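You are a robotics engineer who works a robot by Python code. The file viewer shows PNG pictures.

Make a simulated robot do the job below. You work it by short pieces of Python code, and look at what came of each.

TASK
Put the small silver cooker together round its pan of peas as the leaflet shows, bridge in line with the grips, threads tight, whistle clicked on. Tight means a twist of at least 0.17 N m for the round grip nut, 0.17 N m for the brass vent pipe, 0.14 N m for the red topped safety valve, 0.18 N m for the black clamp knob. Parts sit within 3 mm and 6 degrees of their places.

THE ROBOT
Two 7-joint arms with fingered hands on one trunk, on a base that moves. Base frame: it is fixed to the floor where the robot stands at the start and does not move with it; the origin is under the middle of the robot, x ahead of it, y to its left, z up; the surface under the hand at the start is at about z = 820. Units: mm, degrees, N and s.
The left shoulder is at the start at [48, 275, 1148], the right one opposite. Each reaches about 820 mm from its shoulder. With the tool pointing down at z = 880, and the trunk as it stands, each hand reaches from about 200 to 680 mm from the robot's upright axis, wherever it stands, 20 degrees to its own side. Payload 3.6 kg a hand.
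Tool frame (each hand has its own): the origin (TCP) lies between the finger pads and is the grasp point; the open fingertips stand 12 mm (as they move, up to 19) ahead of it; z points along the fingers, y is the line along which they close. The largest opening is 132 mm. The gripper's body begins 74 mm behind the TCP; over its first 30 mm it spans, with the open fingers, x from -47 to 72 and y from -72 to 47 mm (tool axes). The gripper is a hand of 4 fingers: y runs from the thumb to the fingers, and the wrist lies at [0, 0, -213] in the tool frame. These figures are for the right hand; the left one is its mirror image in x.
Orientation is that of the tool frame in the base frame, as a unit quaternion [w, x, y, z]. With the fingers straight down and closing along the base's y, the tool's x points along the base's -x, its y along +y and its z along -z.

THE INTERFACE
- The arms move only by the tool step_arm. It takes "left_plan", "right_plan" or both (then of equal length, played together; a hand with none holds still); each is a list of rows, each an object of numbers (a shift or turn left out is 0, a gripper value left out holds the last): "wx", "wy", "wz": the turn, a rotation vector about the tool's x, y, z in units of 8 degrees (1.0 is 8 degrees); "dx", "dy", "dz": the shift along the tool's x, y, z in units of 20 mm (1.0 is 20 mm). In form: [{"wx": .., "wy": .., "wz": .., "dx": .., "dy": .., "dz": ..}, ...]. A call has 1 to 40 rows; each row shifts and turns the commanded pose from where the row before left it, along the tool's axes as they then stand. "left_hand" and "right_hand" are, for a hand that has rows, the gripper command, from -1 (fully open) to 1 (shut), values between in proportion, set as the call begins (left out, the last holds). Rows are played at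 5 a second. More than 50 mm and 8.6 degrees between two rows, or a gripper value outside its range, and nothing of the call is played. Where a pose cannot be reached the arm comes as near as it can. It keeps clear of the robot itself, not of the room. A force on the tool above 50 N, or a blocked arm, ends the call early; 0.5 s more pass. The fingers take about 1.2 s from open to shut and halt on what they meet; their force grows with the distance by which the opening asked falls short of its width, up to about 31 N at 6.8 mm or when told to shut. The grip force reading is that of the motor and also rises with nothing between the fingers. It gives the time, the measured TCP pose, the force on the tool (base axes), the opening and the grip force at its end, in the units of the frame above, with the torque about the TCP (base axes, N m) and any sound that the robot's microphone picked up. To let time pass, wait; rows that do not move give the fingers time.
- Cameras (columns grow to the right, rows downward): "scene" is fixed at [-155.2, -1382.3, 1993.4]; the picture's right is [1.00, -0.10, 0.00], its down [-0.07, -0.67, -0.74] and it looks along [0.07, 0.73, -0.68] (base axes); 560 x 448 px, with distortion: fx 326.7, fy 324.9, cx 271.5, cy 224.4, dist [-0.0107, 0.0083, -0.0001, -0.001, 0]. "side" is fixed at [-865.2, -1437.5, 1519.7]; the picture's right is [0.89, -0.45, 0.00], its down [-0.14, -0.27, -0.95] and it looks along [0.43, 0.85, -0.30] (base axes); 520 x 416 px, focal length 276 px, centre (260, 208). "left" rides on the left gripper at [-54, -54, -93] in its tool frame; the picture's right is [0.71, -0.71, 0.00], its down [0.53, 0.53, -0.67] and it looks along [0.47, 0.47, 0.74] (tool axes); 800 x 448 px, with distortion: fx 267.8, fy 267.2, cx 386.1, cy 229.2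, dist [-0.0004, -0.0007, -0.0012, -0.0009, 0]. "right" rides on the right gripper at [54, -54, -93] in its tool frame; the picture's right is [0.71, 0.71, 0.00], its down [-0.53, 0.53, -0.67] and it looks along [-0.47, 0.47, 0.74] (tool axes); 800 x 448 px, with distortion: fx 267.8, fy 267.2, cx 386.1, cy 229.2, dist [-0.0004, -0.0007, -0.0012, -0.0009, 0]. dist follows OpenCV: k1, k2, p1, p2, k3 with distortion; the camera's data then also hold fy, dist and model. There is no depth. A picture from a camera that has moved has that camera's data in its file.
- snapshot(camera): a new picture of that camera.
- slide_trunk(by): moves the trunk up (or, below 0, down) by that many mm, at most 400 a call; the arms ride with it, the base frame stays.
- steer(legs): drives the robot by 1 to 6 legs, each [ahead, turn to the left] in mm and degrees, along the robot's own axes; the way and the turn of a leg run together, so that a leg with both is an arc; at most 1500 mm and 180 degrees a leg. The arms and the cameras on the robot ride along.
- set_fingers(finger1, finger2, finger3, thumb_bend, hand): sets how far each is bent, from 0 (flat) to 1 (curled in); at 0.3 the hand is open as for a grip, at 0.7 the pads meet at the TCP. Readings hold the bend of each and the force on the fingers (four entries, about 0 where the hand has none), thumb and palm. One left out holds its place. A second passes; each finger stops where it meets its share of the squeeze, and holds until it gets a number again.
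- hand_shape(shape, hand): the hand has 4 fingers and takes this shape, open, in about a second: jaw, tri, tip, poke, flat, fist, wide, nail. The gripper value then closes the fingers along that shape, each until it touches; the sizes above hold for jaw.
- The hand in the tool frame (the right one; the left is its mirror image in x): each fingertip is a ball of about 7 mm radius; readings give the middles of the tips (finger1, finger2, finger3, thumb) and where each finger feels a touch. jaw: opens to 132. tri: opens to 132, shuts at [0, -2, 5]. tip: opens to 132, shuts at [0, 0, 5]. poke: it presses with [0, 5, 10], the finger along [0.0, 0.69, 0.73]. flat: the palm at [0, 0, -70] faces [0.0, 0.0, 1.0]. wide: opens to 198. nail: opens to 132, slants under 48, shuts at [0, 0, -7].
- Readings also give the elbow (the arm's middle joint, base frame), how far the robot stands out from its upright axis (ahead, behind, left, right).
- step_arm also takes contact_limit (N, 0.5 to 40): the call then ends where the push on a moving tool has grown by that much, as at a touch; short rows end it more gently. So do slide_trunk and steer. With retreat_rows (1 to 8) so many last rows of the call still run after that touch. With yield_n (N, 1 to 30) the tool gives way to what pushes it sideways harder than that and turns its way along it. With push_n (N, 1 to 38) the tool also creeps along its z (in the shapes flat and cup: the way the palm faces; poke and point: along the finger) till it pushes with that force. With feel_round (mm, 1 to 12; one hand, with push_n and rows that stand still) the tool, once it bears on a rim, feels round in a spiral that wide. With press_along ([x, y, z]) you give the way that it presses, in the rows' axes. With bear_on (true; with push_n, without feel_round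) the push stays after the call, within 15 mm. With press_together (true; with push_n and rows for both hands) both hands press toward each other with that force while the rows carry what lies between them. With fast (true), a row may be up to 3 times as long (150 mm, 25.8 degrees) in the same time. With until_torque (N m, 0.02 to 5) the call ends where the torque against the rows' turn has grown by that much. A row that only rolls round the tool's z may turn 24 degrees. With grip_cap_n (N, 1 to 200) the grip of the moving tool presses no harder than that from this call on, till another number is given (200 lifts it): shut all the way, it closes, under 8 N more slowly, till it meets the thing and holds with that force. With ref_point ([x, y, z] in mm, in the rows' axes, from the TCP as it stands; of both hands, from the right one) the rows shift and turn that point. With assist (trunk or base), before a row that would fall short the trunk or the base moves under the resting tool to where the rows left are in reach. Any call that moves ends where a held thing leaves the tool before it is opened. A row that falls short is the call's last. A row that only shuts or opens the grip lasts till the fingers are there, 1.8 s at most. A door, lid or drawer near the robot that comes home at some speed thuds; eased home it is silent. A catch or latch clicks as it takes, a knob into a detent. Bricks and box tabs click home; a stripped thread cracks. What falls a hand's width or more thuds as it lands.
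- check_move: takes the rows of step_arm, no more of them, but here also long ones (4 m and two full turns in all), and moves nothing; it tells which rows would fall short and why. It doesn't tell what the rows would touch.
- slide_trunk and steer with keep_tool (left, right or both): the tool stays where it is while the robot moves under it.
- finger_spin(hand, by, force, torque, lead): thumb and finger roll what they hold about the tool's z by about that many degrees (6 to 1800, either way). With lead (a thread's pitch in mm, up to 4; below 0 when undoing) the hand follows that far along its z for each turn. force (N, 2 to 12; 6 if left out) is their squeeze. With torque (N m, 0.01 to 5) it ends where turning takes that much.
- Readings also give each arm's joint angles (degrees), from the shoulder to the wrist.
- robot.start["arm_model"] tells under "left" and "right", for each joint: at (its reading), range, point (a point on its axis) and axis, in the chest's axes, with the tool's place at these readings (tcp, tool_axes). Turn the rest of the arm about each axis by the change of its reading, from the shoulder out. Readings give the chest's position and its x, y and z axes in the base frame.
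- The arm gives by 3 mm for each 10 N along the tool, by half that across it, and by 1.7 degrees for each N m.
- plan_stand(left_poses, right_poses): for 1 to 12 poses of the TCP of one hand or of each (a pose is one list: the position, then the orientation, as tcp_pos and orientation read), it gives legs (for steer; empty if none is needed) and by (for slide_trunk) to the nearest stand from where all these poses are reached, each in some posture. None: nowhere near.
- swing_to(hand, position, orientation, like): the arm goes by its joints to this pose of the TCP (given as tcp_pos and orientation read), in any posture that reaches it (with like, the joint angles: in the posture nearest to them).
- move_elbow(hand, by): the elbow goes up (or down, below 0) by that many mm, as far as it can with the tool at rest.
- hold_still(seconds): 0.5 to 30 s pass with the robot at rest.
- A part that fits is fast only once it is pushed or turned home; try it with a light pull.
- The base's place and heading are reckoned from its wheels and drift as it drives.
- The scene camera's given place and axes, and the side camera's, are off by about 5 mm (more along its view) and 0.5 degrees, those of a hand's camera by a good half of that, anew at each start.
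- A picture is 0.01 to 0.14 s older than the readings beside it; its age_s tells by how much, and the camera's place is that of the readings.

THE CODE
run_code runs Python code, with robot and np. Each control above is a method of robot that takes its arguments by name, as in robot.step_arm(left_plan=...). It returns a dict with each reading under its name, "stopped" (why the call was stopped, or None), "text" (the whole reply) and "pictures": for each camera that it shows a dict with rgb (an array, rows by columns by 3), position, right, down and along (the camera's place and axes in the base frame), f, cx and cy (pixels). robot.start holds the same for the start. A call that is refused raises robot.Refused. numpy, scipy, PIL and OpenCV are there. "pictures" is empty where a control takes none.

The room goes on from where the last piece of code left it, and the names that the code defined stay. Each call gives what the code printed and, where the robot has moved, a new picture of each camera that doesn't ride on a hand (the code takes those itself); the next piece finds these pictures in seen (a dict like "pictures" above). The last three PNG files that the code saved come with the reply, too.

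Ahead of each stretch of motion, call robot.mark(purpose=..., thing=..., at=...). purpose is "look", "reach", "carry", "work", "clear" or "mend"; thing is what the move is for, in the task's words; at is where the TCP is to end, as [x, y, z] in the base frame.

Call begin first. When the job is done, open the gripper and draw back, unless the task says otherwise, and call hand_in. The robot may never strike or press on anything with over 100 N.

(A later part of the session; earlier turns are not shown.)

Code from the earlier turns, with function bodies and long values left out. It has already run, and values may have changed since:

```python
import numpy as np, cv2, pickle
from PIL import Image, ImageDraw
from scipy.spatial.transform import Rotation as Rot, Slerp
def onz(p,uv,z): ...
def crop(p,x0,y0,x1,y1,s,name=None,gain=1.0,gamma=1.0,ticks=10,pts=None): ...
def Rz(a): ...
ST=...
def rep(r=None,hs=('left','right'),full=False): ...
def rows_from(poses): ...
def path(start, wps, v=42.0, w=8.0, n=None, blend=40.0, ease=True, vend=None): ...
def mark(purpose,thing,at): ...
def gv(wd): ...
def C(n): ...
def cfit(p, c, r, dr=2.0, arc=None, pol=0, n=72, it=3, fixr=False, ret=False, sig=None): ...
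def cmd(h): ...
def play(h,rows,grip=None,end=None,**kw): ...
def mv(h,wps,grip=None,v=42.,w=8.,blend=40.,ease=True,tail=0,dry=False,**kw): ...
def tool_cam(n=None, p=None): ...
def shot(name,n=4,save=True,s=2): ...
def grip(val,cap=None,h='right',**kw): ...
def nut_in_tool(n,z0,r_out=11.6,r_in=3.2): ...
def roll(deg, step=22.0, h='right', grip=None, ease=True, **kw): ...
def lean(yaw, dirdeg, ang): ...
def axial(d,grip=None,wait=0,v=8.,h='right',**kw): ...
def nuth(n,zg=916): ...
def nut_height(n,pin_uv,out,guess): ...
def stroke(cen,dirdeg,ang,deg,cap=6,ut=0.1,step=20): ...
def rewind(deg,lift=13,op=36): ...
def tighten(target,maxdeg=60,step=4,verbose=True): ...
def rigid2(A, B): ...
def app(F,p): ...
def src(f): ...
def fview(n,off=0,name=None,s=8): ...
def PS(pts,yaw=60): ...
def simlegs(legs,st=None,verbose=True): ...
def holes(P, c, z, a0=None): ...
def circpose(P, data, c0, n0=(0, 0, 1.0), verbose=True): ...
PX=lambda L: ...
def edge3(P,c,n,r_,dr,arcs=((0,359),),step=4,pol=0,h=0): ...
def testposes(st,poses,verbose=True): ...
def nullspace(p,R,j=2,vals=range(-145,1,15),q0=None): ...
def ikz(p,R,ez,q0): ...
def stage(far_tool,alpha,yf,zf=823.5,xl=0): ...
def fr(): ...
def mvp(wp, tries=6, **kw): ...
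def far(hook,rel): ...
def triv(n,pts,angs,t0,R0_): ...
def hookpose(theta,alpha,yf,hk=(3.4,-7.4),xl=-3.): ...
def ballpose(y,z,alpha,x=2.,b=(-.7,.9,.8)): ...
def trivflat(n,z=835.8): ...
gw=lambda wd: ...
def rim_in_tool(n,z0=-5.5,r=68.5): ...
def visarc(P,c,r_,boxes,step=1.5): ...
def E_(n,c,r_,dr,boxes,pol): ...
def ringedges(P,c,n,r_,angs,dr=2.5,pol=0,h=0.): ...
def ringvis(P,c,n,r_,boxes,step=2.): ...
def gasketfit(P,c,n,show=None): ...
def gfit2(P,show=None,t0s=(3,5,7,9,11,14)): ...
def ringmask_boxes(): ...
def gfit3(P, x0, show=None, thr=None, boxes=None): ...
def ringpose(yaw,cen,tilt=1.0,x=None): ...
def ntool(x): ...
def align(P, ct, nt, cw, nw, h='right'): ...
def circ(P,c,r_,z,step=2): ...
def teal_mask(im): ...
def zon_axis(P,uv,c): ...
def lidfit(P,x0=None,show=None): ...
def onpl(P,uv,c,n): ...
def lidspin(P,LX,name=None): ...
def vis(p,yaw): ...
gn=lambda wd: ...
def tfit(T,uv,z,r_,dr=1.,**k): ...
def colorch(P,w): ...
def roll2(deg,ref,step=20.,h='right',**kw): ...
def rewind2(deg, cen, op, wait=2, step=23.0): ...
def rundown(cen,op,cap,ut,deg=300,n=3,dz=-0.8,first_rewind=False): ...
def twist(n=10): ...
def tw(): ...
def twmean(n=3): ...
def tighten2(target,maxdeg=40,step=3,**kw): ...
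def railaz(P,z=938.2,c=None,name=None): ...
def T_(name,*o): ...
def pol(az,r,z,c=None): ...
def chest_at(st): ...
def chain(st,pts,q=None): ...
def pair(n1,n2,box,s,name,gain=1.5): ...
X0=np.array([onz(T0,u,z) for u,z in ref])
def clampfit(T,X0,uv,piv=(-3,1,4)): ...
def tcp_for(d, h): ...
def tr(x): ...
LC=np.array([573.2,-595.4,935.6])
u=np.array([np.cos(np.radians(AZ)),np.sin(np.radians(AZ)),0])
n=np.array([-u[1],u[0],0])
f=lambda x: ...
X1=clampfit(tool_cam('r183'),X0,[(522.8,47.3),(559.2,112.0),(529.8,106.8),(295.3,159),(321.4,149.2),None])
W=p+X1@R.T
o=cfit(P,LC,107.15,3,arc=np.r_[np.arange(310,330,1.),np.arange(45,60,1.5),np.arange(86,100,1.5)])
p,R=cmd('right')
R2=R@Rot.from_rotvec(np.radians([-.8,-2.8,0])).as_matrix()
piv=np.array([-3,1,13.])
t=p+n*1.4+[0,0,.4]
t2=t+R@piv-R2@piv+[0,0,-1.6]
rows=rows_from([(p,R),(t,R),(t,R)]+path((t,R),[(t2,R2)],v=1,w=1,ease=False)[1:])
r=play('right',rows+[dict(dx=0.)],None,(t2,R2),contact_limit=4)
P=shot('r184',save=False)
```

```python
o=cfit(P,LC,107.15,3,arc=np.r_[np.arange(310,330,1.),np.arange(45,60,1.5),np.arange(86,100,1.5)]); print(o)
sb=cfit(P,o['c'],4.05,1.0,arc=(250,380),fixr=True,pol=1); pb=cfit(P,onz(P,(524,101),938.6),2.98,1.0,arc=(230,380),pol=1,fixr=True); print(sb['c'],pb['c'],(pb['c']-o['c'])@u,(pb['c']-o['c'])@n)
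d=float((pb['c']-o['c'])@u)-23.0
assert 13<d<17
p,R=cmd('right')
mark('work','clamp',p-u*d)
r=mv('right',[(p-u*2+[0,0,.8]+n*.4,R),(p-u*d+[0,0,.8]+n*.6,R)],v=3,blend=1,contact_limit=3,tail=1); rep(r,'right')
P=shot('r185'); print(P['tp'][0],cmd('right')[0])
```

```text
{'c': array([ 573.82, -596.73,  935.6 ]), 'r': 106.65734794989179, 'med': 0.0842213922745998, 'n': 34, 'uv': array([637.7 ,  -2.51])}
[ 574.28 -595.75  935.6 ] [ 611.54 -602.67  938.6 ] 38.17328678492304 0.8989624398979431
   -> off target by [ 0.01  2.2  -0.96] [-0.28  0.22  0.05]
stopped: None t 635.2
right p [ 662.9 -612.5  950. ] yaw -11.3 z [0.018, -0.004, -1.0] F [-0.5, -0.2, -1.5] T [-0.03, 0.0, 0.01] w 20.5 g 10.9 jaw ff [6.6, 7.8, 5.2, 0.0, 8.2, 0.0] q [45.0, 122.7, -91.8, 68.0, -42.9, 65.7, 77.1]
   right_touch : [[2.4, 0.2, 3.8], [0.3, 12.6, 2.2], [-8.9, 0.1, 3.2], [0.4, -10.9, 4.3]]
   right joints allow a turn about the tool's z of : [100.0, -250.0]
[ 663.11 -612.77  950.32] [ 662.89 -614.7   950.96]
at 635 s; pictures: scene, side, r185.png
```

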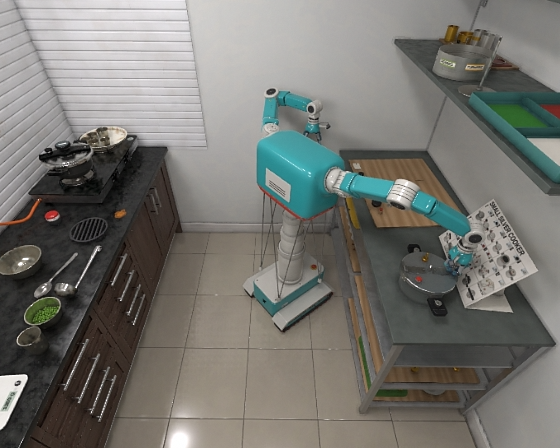

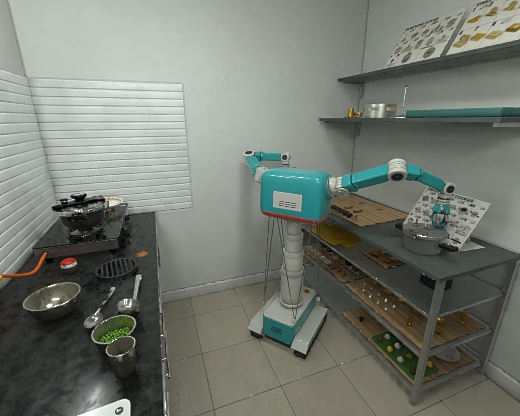

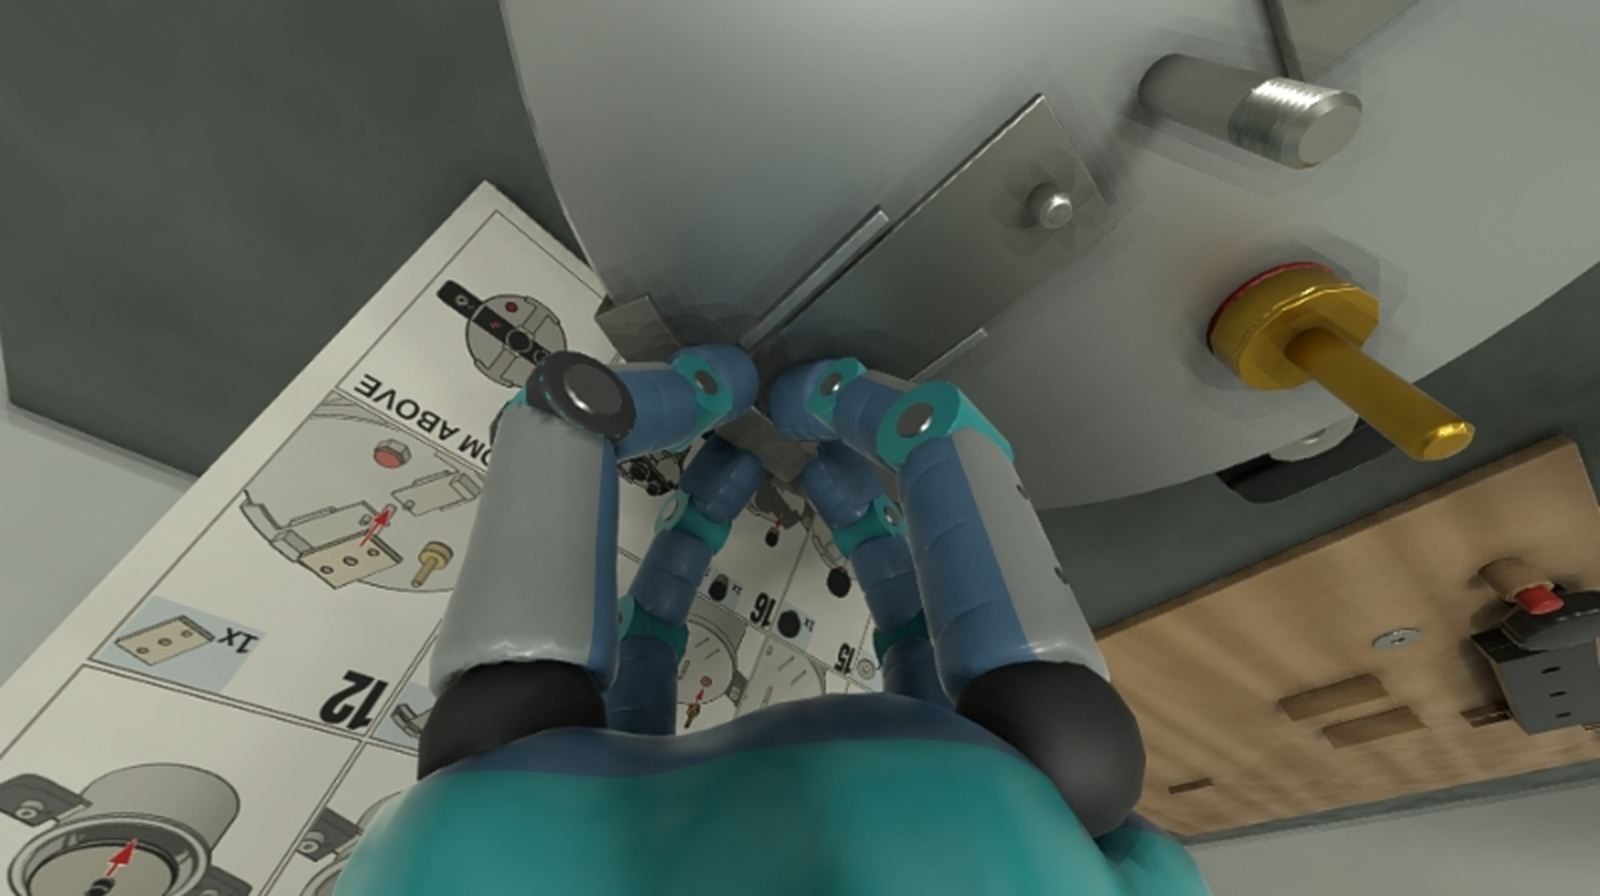

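```python
def lidmeas(P,z=935.3):
    o=cfit(P,[LC[0],LC[1],z],107.15,3,arc=np.r_[np.arange(303,322,1.),np.arange(45,72,1.5),np.arange(96,108,1.5)]); c=o['c']
    sb=cfit(P,c,4.05,1.0,arc=(250,380),fixr=True,pol=1)['c']
    return o,sb
o,sb=lidmeas(P); print(o,sb)
pb=cfit(P,onz(P,(523,101),938.3),2.98,1.0,arc=(230,380),pol=1,fixr=True)['c']; print(pb,(pb-sb)@u,(pb-sb)@n,(pb-o['c'])@u,(pb-o['c'])@n)
crop(P,360,20,690,200,4.5,name='a.png',gain=1.3)
crop(P,590,190,720,260,8,name='b.png',gain=1.6)
vb=cfit(P,[584.5,-536,947.7],11.5,2.0); print('vent',vb,np.degrees(np.arctan2(*(vb['c']-sb)[[1,0]])))
```

```text
{'c': array([ 573.48, -596.54,  935.3 ]), 'r': 106.89448126516774, 'med': 0.03909488400640271, 'n': 41, 'uv': array([580.88,  39.36])} [ 573.56 -595.84  935.3 ]
[ 596.43 -599.07  938.3 ] 23.07583073408132 0.9101881744080212 23.032225210539195 1.6117851926292202
vent {'c': array([ 584.64, -537.95,  947.7 ]), 'r': 11.563252559257583, 'med': 0.1370864544553232, 'n': 65, 'uv': array([652.44, 171.22])} 79.16206288649435
at 635 s; pictures: a.png, b.png
```

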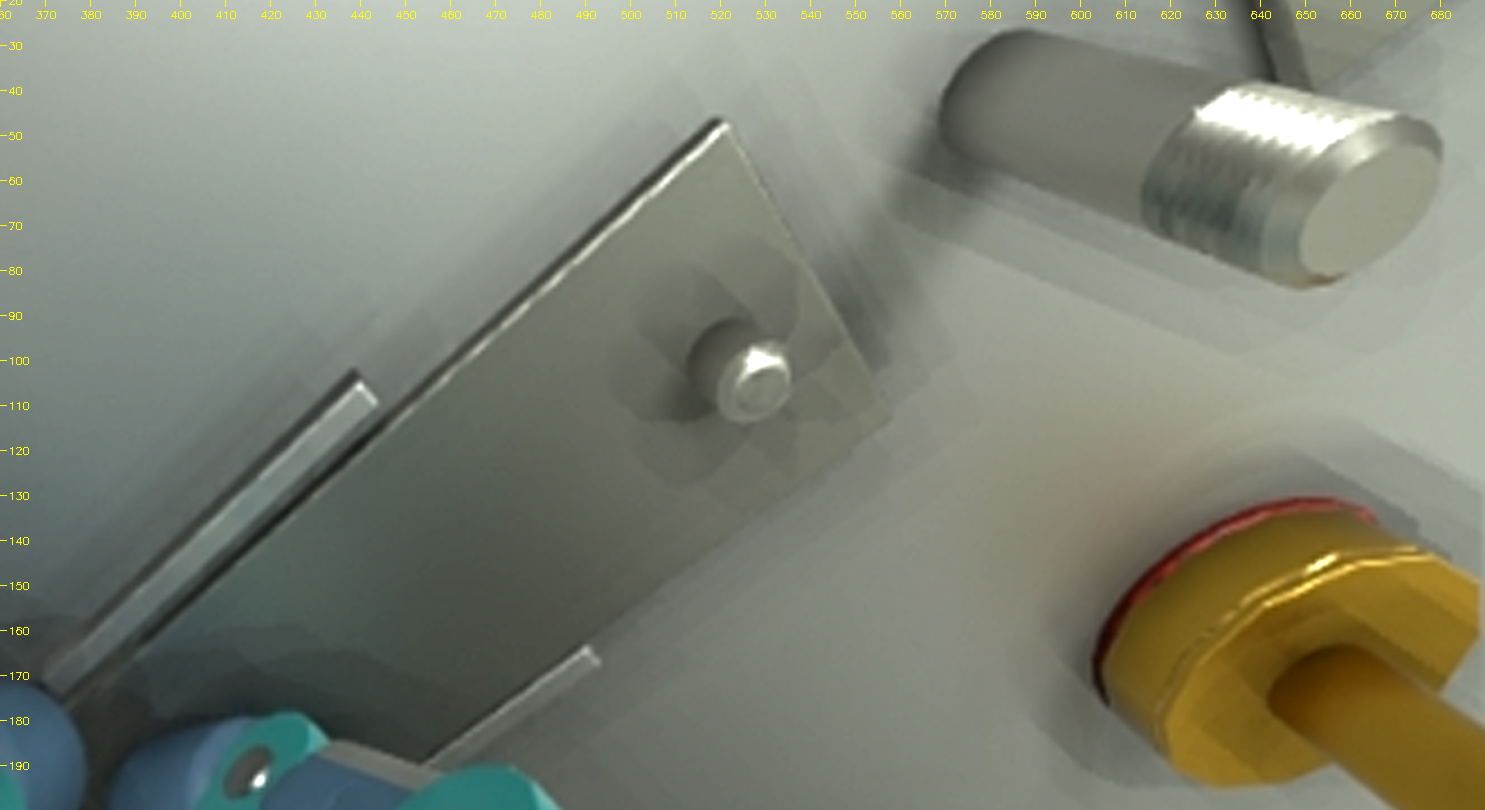

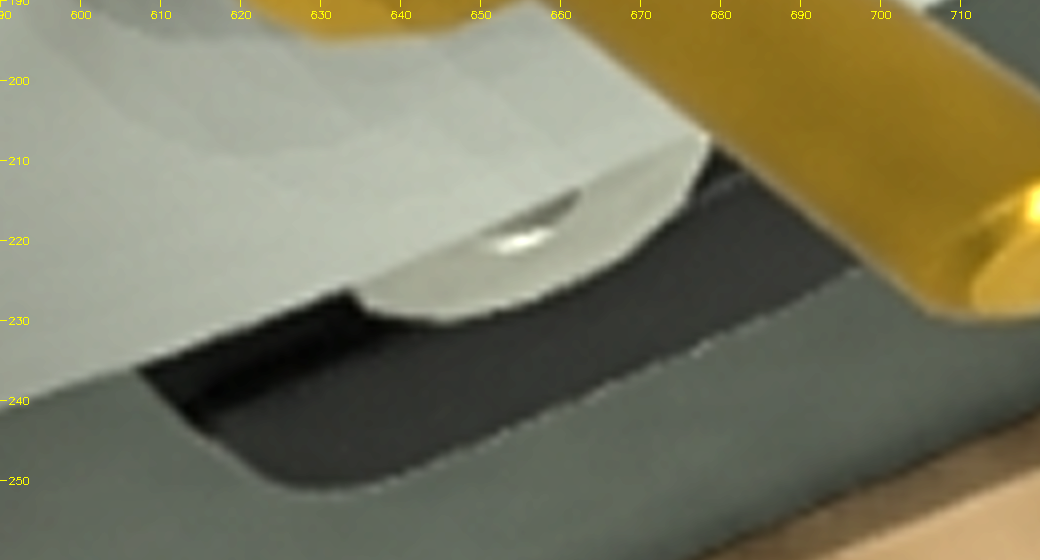

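```python
def arc_about(c,deg,extra=0.,n_=4,start=None):
    p,R=start or cmd('right'); out=[(p,R)]; c=np.array([c[0],c[1],0.])
    for k in range(1,n_+1):
        a=deg*k/n_; out.append((c+Rz(a)@(p-c),Rz(a+extra*k/n_)@R))
    return out
off=cmd('right')[0]-P['tp'][0]
cc=np.array([573.5,-596.1,0])+off
ps=arc_about(cc,3.7,1.3,n_=4)
mark('work','lid',ps[-1][0])
r=play('right',rows_from(ps)+[dict(dx=0.)],None,ps[-1],contact_limit=6); rep(r,'right')
P=shot('r186',save=False); print(P['tp'][0],cmd('right')[0])
o,sb=lidmeas(P); print(o,sb)
vb=cfit(P,[582.5,-537,947.7],11.5,2.5); print('vent',vb,np.degrees(np.arctan2(*(vb['c']-sb)[[1,0]])))
crop(P,360,20,720,260,4,name='a.png',gain=1.3)
```

```text
stopped: None t 636.7
right p [ 665.  -608.7  951.9] yaw -6.3 z [0.02, -0.001, -1.0] F [-0.6, -1.5, -0.5] T [-0.07, 0.02, -0.01] w 21.7 g 9.9 jaw ff [7.1, 7.7, 5.5, 0.1, 8.8, 0.0] q [45.3, 123.0, -91.4, 69.0, -43.4, 65.5, 73.1]
   right_touch : [[3.3, 0.2, 4.5], [-0.1, 11.6, 2.8], [-9.0, 0.8, 3.1], [-0.4, -12.2, 4.2]]
   right joints allow a turn about the tool's z of : [100.0, -250.0]
[ 664.55 -608.07  951.4 ] [ 663.78 -608.89  950.96]
{'c': array([ 573.4 , -593.98,  935.3 ]), 'r': 108.09725335691253, 'med': 0.07218313496882445, 'n': 44, 'uv': array([588.97,  50.16])} [ 573.59 -593.23  935.3 ]
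vent {'c': array([ 583.64, -534.4 ,  947.7 ]), 'r': 11.72499439627971, 'med': 0.13540718832539866, 'n': 65, 'uv': array([645.7 , 183.82])} 80.30395488175553
at 637 s; pictures: scene, side, a.png
```

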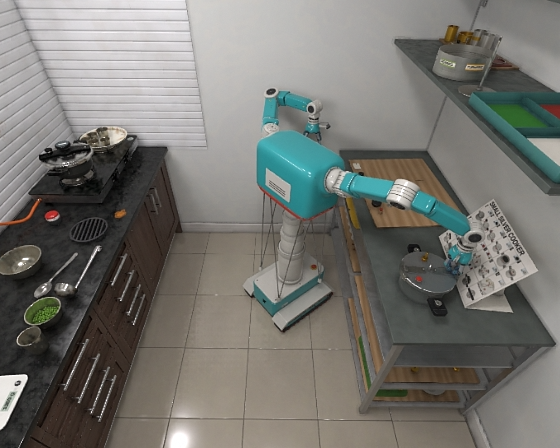

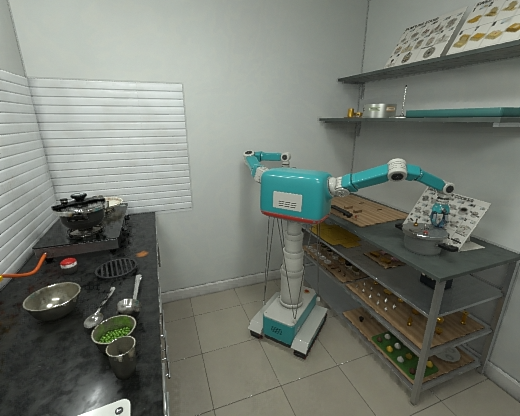

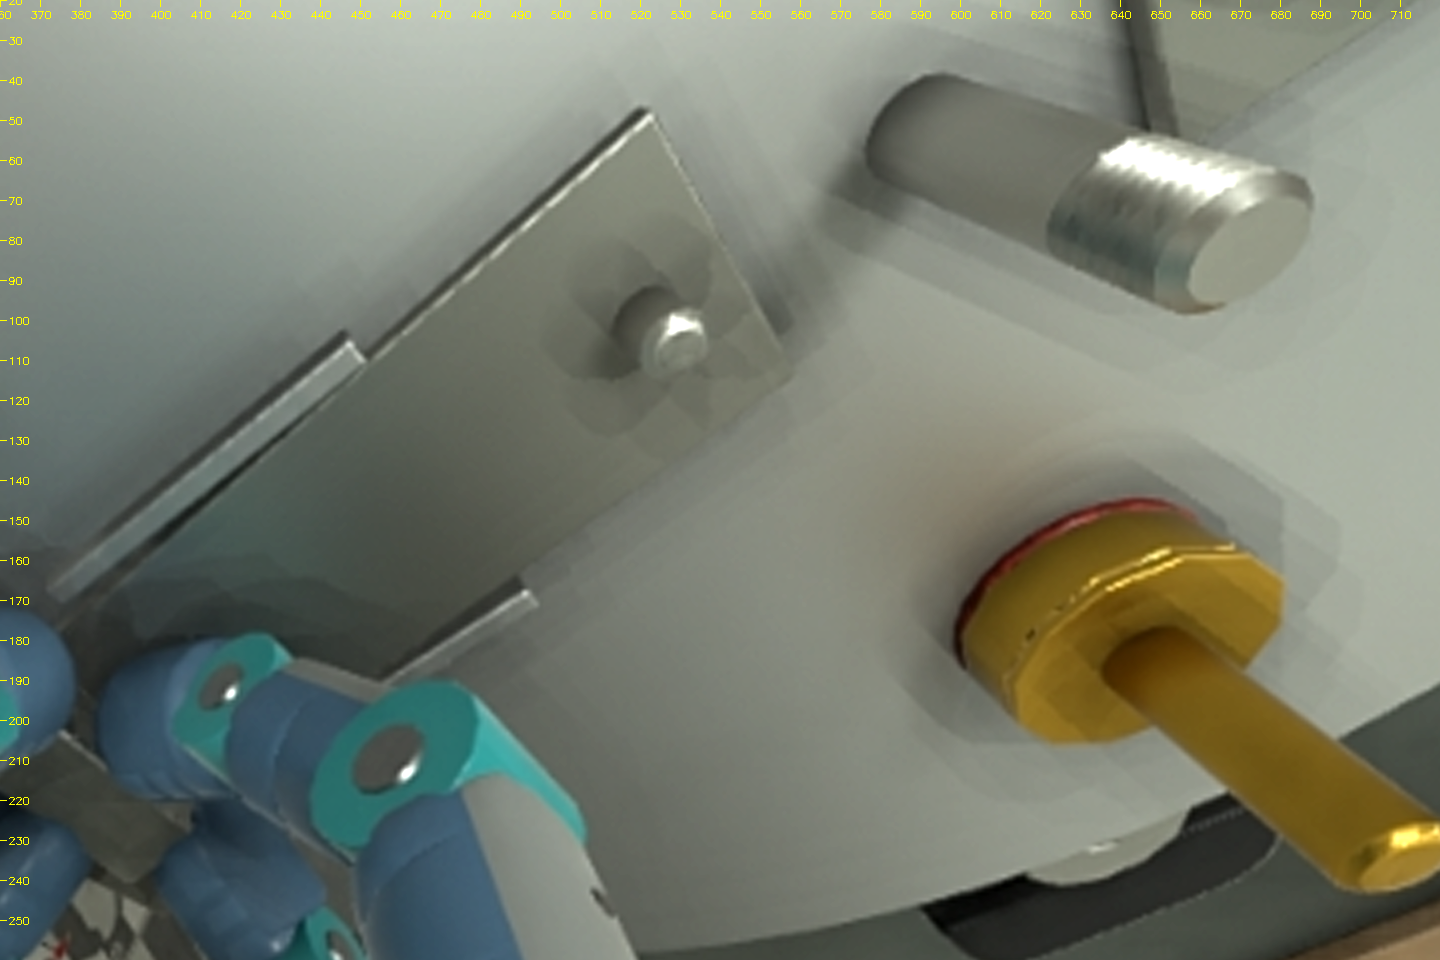

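```python
off=cmd('right')[0]-P['tp'][0]
cc=np.array([574.,-594.5,0])+off
ps=arc_about(cc,1.7,0,n_=2)
r=play('right',rows_from(ps)+[dict(dx=0.)],None,ps[-1],contact_limit=6); rep(r,'right')
P=shot('r187',save=False); print(P['tp'][0],cmd('right')[0])
def lidz(P,arcs,c=None):
    c=LC if c is None else c
    o=cfit(P,c,107.15,3.5,arc=arcs); h=P['position'][2]-c[2]; z=c[2]+h*(1-107.15/o['r'])
    k=107.15/o['r']; c2=P['position']+(o['c']-P['position'])*k
    return cfit(P,c2,107.15,1.5,arc=arcs)
A2=np.r_[np.arange(303,322,1.),np.arange(45,72,1.5),np.arange(98,110,1.5)]
for nme in ('r185','r186','r187'):
    Q=C(nme); o=lidz(Q,A2); c=o['c']; sb=cfit(Q,c,4.05,1.2,arc=(250,380),fixr=True,pol=1)['c']
    vb=cfit(Q,c+[10.5,58,12.4],11.5,2.5)
    print(nme,c,round(o['r'],2),sb,vb['c'],round(vb['r'],2),np.degrees(np.arctan2(*(vb['c']-sb)[[1,0]])).round(2))
crop(P,360,20,720,260,4,name='a.png',gain=1.3)
```

```text
stopped: None t 637.8
right p [ 664.2 -604.7  952.2] yaw -4.6 z [0.022, 0.011, -1.0] F [0.9, -2.1, 1.2] T [0.02, -0.02, -0.01] w 18.9 g 10.2 jaw ff [4.6, 5.4, 5.8, 0.0, 5.7, 0.1] q [45.6, 123.2, -91.3, 69.4, -43.2, 65.7, 71.5]
   right_touch : [[2.3, -3.5, 7.0], [-0.2, 11.7, 8.0], [-10.0, 2.3, 7.2], [-0.1, -12.1, 4.1]]
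   right joints allow a turn about the tool's z of : [100.0, -250.0]
[ 664.38 -604.32  951.68] [ 664.14 -606.19  950.96]
r185 [ 573.41 -596.4   935.05] 107.15 [ 573.52 -595.71  935.05] [ 584.62 -537.64  947.45] 11.59 79.18
r186 [ 573.67 -594.52  936.25] 107.14 [ 573.81 -593.76  936.25] [ 583.82 -535.62  948.65] 11.61 80.23
r187 [ 573.82 -593.18  935.79] 107.15 [ 574.05 -592.51  935.79] [ 583.   -534.14  948.19] 11.61 81.28
at 638 s; pictures: scene, side, a.png
```

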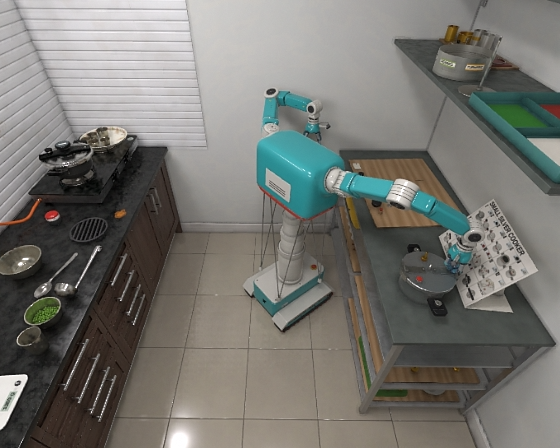

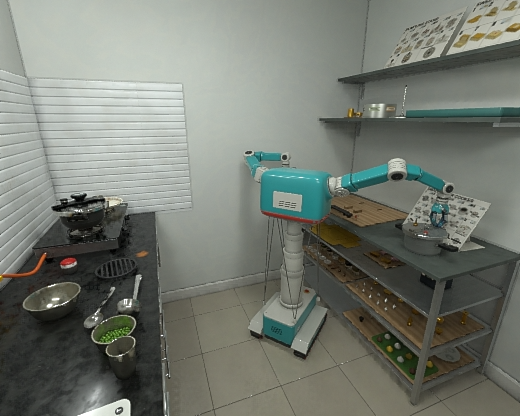

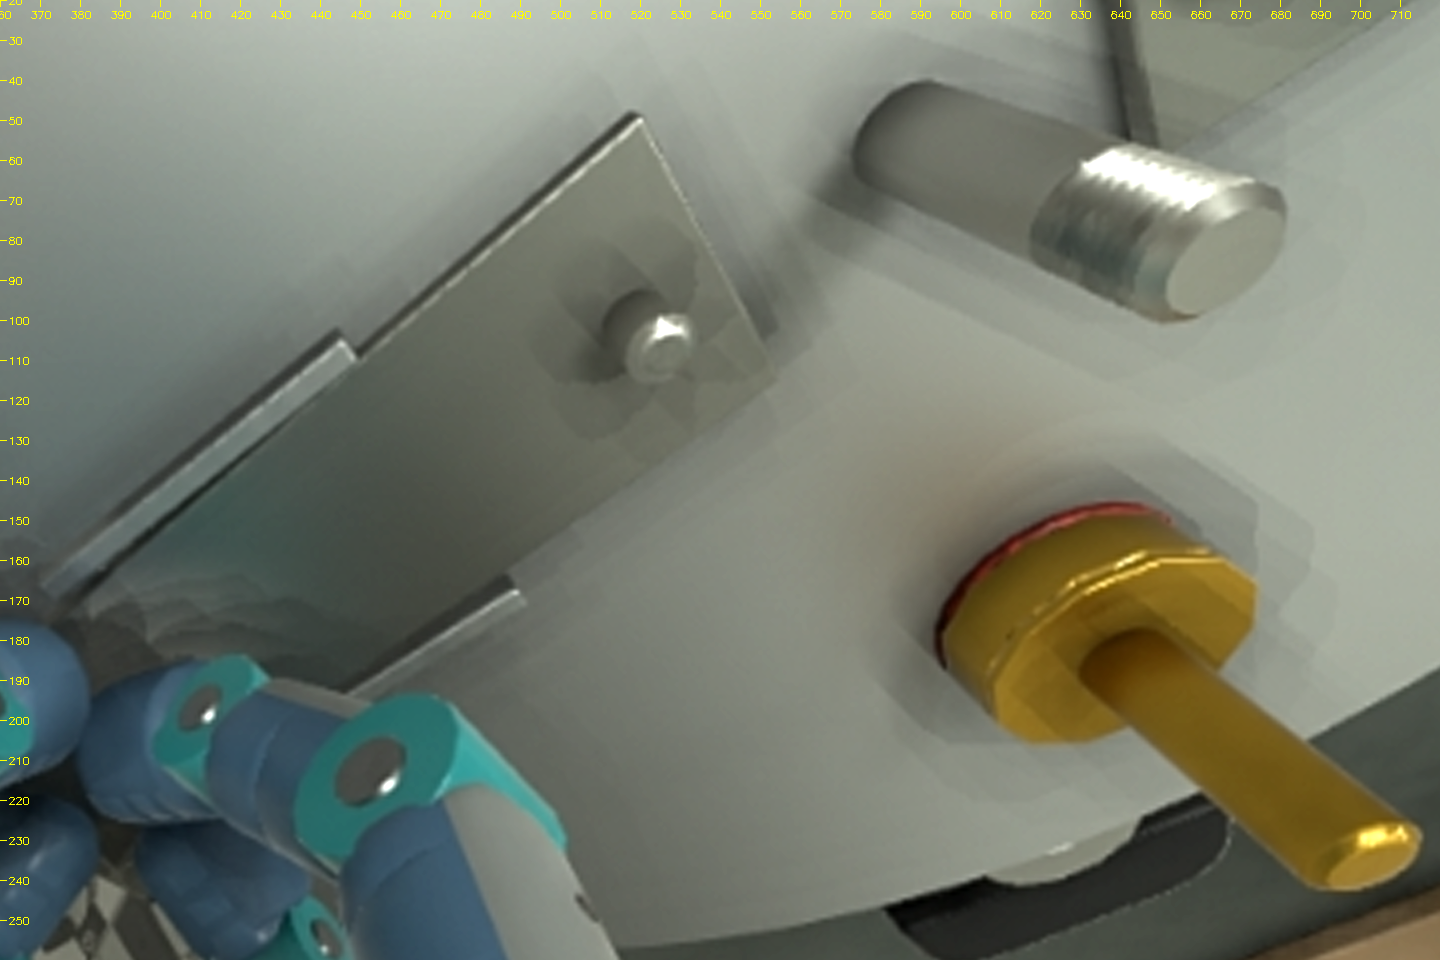

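```python
def ringfit(Q,c,r,arc,dr=1.5): return cfit(Q,c,r,dr,arc=arc,fixr=True)
for nme,az_ in (('r181',None),('r185',-10.3),('r186',-9.25),('r187',-8.2)):
    Q=C(nme); o=lidz(Q,A2 if az_ else np.r_[np.arange(298,338,1.5),np.arange(50,70,1.5),np.arange(88,112,1.5)]); c=o['c']
    nz=c[2]-23.0
    nu=ringfit(Q,[593.3,-455.5,nz],11.4,(30,130),2.5)
    print(nme,c,'nut',nu['c'],round(nu['med'],2),'rel',(nu['c']-c)[:2],np.linalg.norm((nu['c']-c)[:2]).round(2))
    if az_:
        u_=np.array([np.cos(np.radians(az_)),np.sin(np.radians(az_)),0]); n_=np.array([-u_[1],u_[0],0])
        sb=cfit(Q,c,4.05,1.2,arc=(250,380),fixr=True,pol=1)['c']
        pb=cfit(Q,onz(Q,(521,102),c[2]+3),2.98,1.2,arc=(230,380),pol=1,fixr=True)['c']; print('    pin',((pb-sb)@u_).round(2),((pb-sb)@n_).round(2))
Q=C('r170'); o=lidz(Q,np.r_[np.arange(110,142,1.5),np.arange(235,310,1.5)],np.array([576.6,-592.4,935])); c=o['c']
nu=cfit(Q,[557.3,-730.5,c[2]-23],11.4,2,arc=(170,350)); print(c,nu['c'],nu['r'],(nu['c']-c)[:2],np.linalg.norm((nu['c']-c)[:2]))
Q=C('r181'); o=lidz(Q,np.r_[np.arange(298,338,1.5),np.arange(50,70,1.5),np.arange(88,112,1.5)]); c=o['c']
nu=cfit(Q,[593.3,-455.5,c[2]-23],11.4,2,arc=(-10,170)); print(c,nu['c'],nu['r'],(nu['c']-c)[:2],np.linalg.norm((nu['c']-c)[:2]))
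print(ST['right_fingertips'])
Image.fromarray(P['rgb']).resize((1600,896),Image.LANCZOS).save('a.png')
```

```text
r181 [ 573.22 -595.46  935.67] nut [ 593.63 -455.31  912.67] 0.12 rel [ 20.41 140.15] 141.63
r185 [ 573.41 -596.4   935.05] nut [ 593.97 -455.96  912.05] 0.13 rel [ 20.55 140.44] 141.94
    pin 23.12 0.91
r186 [ 573.67 -594.52  936.25] nut [ 594.19 -455.87  913.25] 0.15 rel [ 20.52 138.65] 140.16
    pin 23.83 -2.18
r187 [ 573.82 -593.18  935.79] nut [ 594.28 -455.56  912.79] 0.15 rel [ 20.46 137.63] 139.14
    pin 24.04 -2.15
[ 576.67 -592.44  934.8 ] [ 557.29 -730.93  911.8 ] 11.719003850184752 [ -19.39 -138.49] 139.8378594379726
[ 573.22 -595.46  935.67] [ 593.39 -455.56  912.67] 11.629481731309177 [ 20.16 139.9 ] 141.34644589991942
[[4.0, -0.2, 3.4], [-0.2, 14.1, 3.9], [-12.3, -0.3, 3.6], [0.4, -12.7, 3.5]]
at 638 s; pictures: a.png
```

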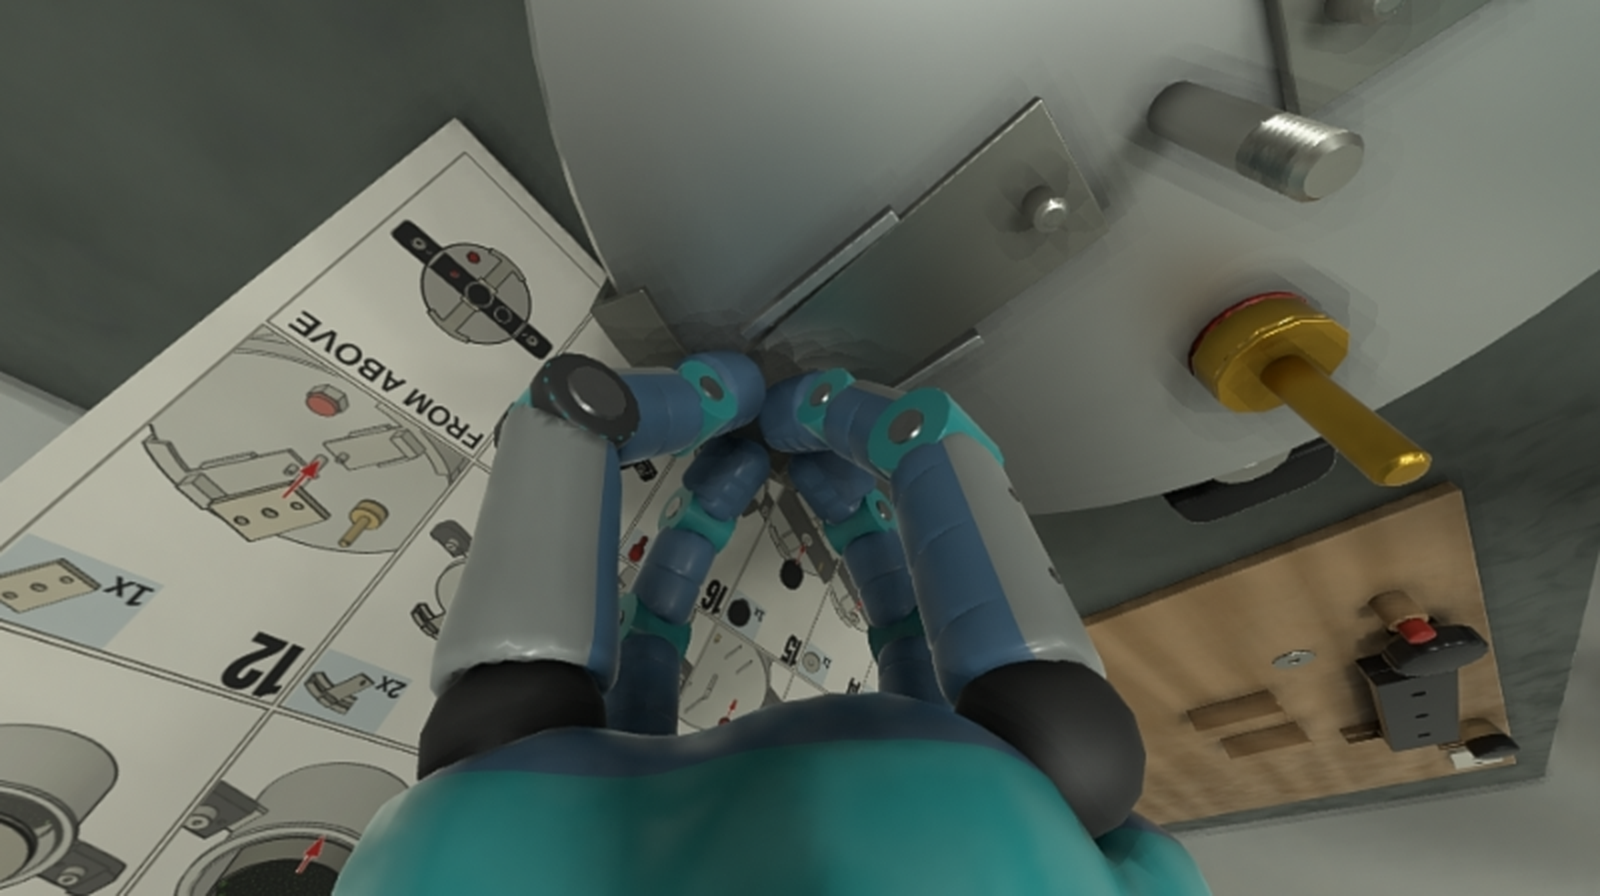

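```python
u=np.array([np.cos(np.radians(-8.2)),np.sin(np.radians(-8.2)),0]); n=np.array([-u[1],u[0],0])
p,R=cmd('right')
mark('work','clamp',p-n*2-u)
ps=arc_about(p-u*26,-3.0,0,n_=3)
ps=[(q+(-n*.7-u*1.0+[0,0,-.6])*k/3,R_) for k,(q,R_) in enumerate(ps)]
r=play('right',rows_from(ps)+[dict(dx=0.)],None,ps[-1],contact_limit=6); rep(r,'right'); print(ST['right_fingertips'])
P=shot('r188',save=False); print(P['tp'][0],cmd('right')[0])
def pinmeas(Q,uv=(521,102)):
    o=lidz(Q,A2); c=o['c']; sb=cfit(Q,c,4.05,1.2,arc=(250,380),fixr=True,pol=1)['c']
    pb=cfit(Q,onz(Q,uv,c[2]+3),2.98,1.5,arc=(230,380),pol=1,fixr=True)['c']; vb=cfit(Q,c+[9,58,12.4],11.5,2.5)
    nu=ringfit(Q,[594,-455.5,c[2]-23],11.4,(30,130),2.5)
    print('lid',c,'pin',((pb-sb)@u).round(2),((pb-sb)@n).round(2),'vent az',np.degrees(np.arctan2(*(vb['c']-sb)[[1,0]])).round(2),'nut',(nu['c']-c)[:2])
pinmeas(P)
crop(P,360,0,720,260,4,name='a.png',gain=1.3)
```

```text
stopped: None t 638.8
right p [ 662.5 -606.6  950.7] yaw -7.5 z [0.023, 0.009, -1.0] F [-0.1, 0.6, 1.9] T [0.02, -0.02, 0.03] w 18.7 g 9.5 jaw ff [5.7, 5.9, 5.8, 0.1, 6.4, 0.1] q [45.1, 123.3, -91.4, 69.3, -42.7, 65.4, 74.1]
   right_touch : [[2.0, -0.4, 7.6], [-1.0, 12.5, 8.4], [-9.4, 0.6, 7.1], [0.2, -12.5, 3.7]]
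   right joints allow a turn about the tool's z of : [100.0, -250.0]
[[4.8, 0.1, 1.3], [-0.2, 14.1, 3.9], [-12.3, -0.3, 3.6], [0.4, -12.7, 3.5]]
[ 662.93 -606.39  951.19] [ 662.83 -608.09  950.36]
lid [ 573.44 -593.68  935.56] pin 23.08 -1.36 vent az 81.21 nut [ 20.17 137.94]
at 639 s; pictures: scene, side, a.png
```

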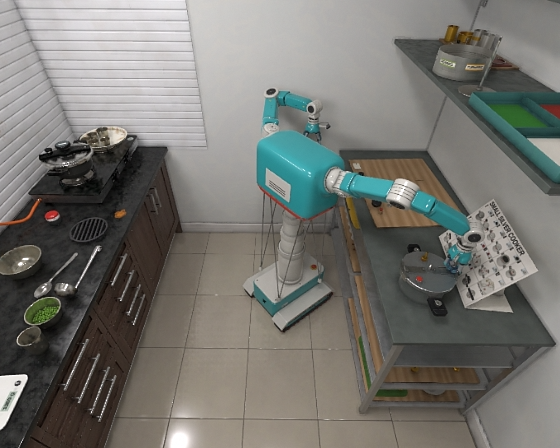

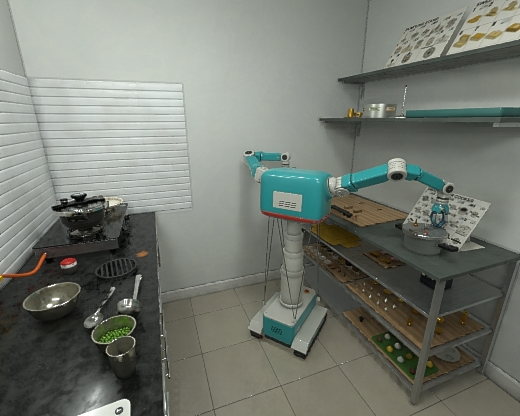

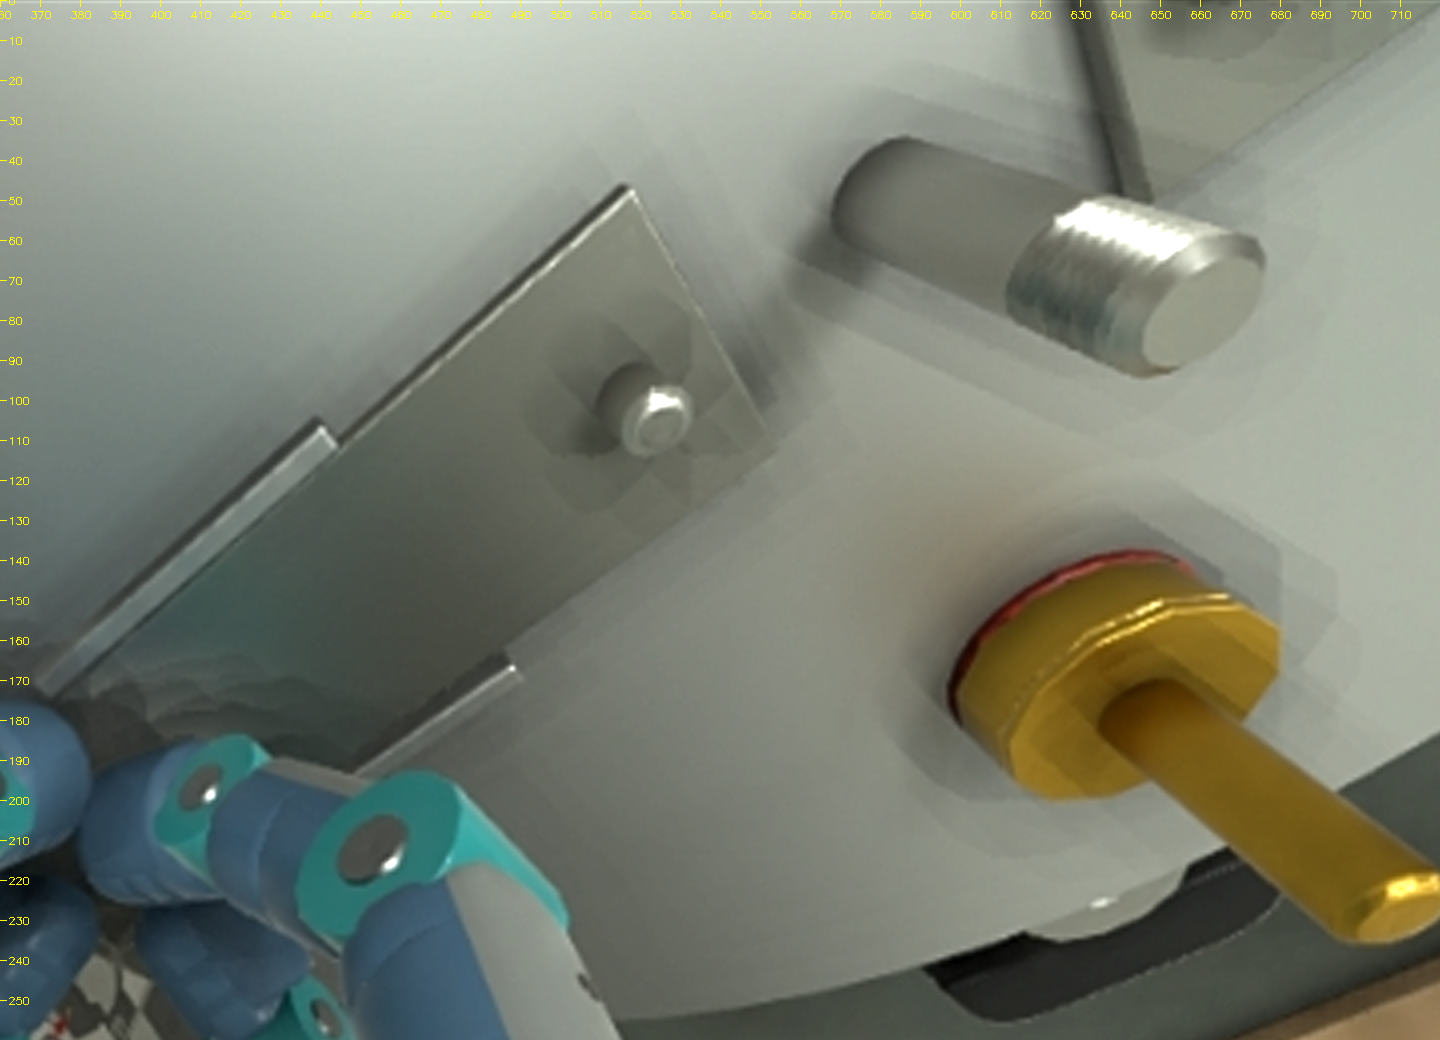

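```python
p,R=cmd('right')
R2=Rz(-.3)@R
r=mv('right',[(p+n*1.3,R2)],v=.8,ease=False,tail=1); rep(r,'right')
P=shot('r189',save=False); pinmeas(P)
crop(P,360,0,720,260,4,name='a.png',gain=1.3)
```

```text
-> off target by [-0.41  1.2   0.04] [ 0.23 -0.06  0.33]
stopped: None t 639.4
right p [ 662.6 -605.6  950.4] yaw -7.6 z [0.022, 0.007, -1.0] F [-0.6, -0.8, 2.0] T [0.06, 0.02, 0.01] w 18.8 g 10.0 jaw ff [5.7, 5.7, 5.9, 0.0, 6.6, 0.1] q [45.0, 123.3, -91.1, 69.6, -43.0, 65.4, 74.5]
   right_touch : [[2.4, -2.0, 7.5], [-0.6, 11.5, 7.6], [-10.0, 0.8, 6.8], [0.6, -11.3, 3.8]]
   right joints allow a turn about the tool's z of : [100.0, -250.0]
lid [ 573.13 -593.09  934.83] pin 23.28 -0.42 vent az 81.38 nut [ 20.01 137.45]
at 639 s; pictures: scene, side, a.png
```

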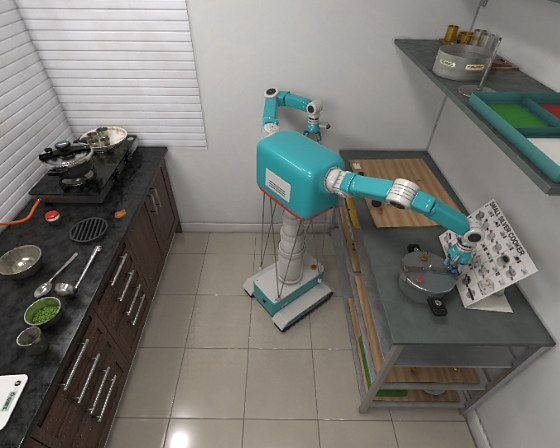

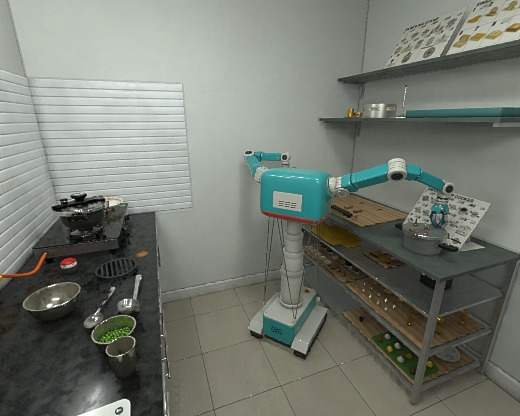

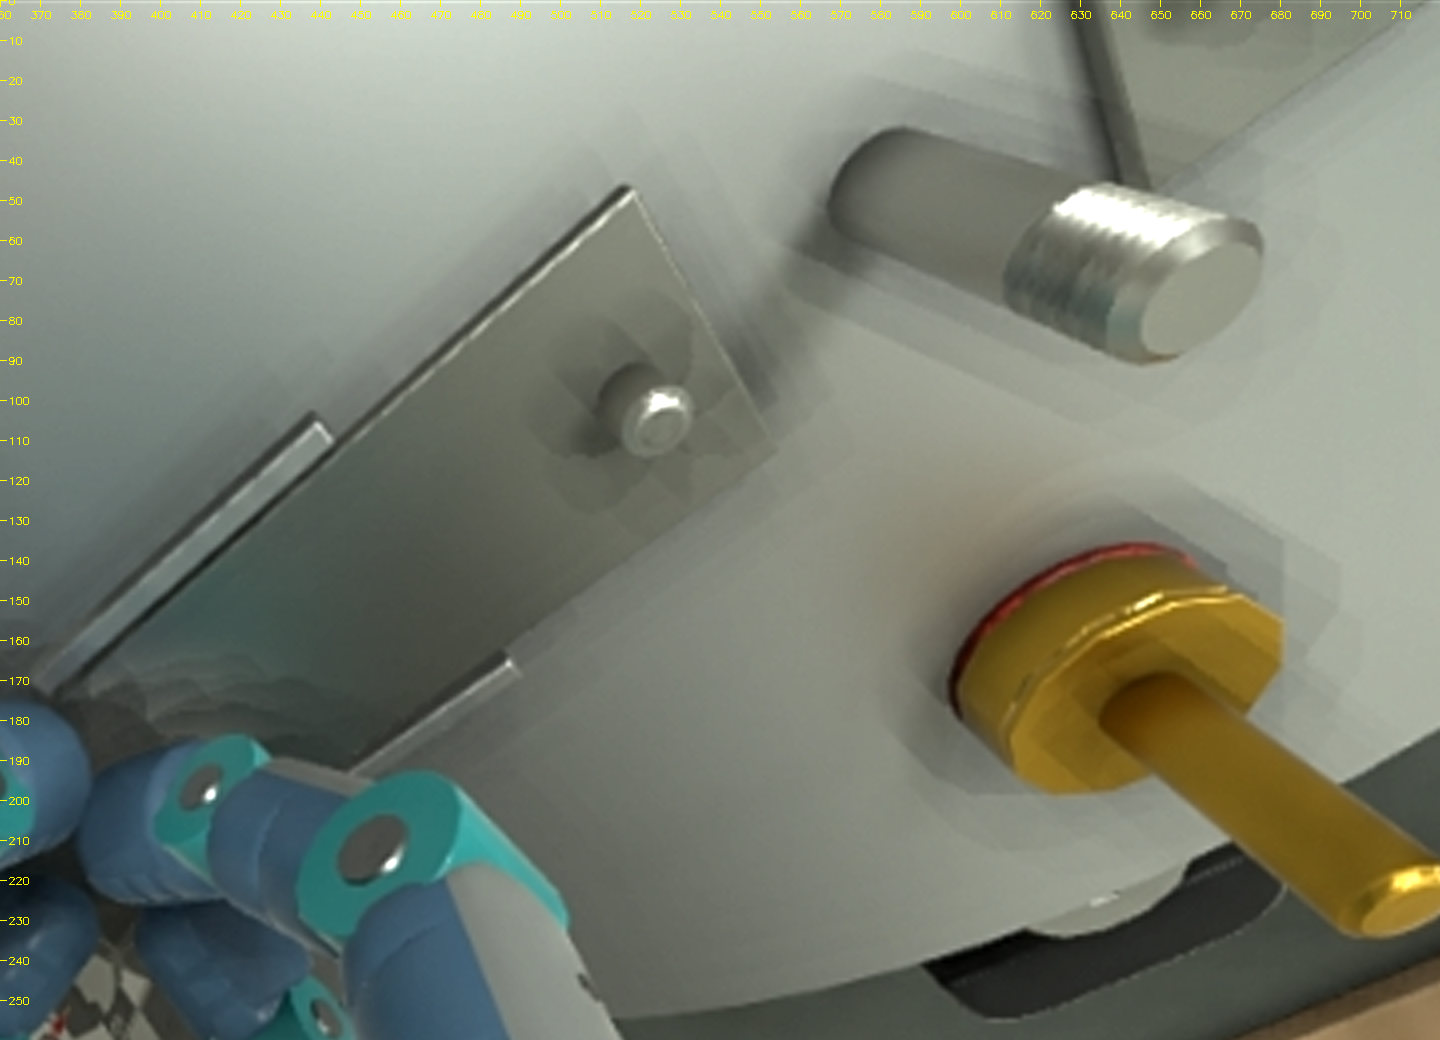

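```python
p,R=cmd('right')
mark('clear','clamp',p+[0,0,60])
zs=[0,.9,1.6,2.0,3.5,12,30,50,62]
rows=rows_from([(p+[0,0,z],R) for z in zs])
r=play('right',rows,gv(30),(p+[0,0,zs[-1]],R)); rep(r,'right')
P=shot('r190')
```

```text
stopped: None t 642.3
right p [ 663.6 -605.2 1013.5] yaw -7.7 z [0.024, 0.004, -1.0] F [-1.3, 0.5, 0.3] T [0.03, 0.04, 0.0] w 30.9 g 0.0 jaw ff [0.0, 0.0, 0.0, 0.0, 0.1, 0.0] q [44.4, 126.8, -82.6, 66.6, -46.0, 75.2, 75.4]
   right joints allow a turn about the tool's z of : [100.0, -250.0]
at 642 s; pictures: scene, side, r190.png
```

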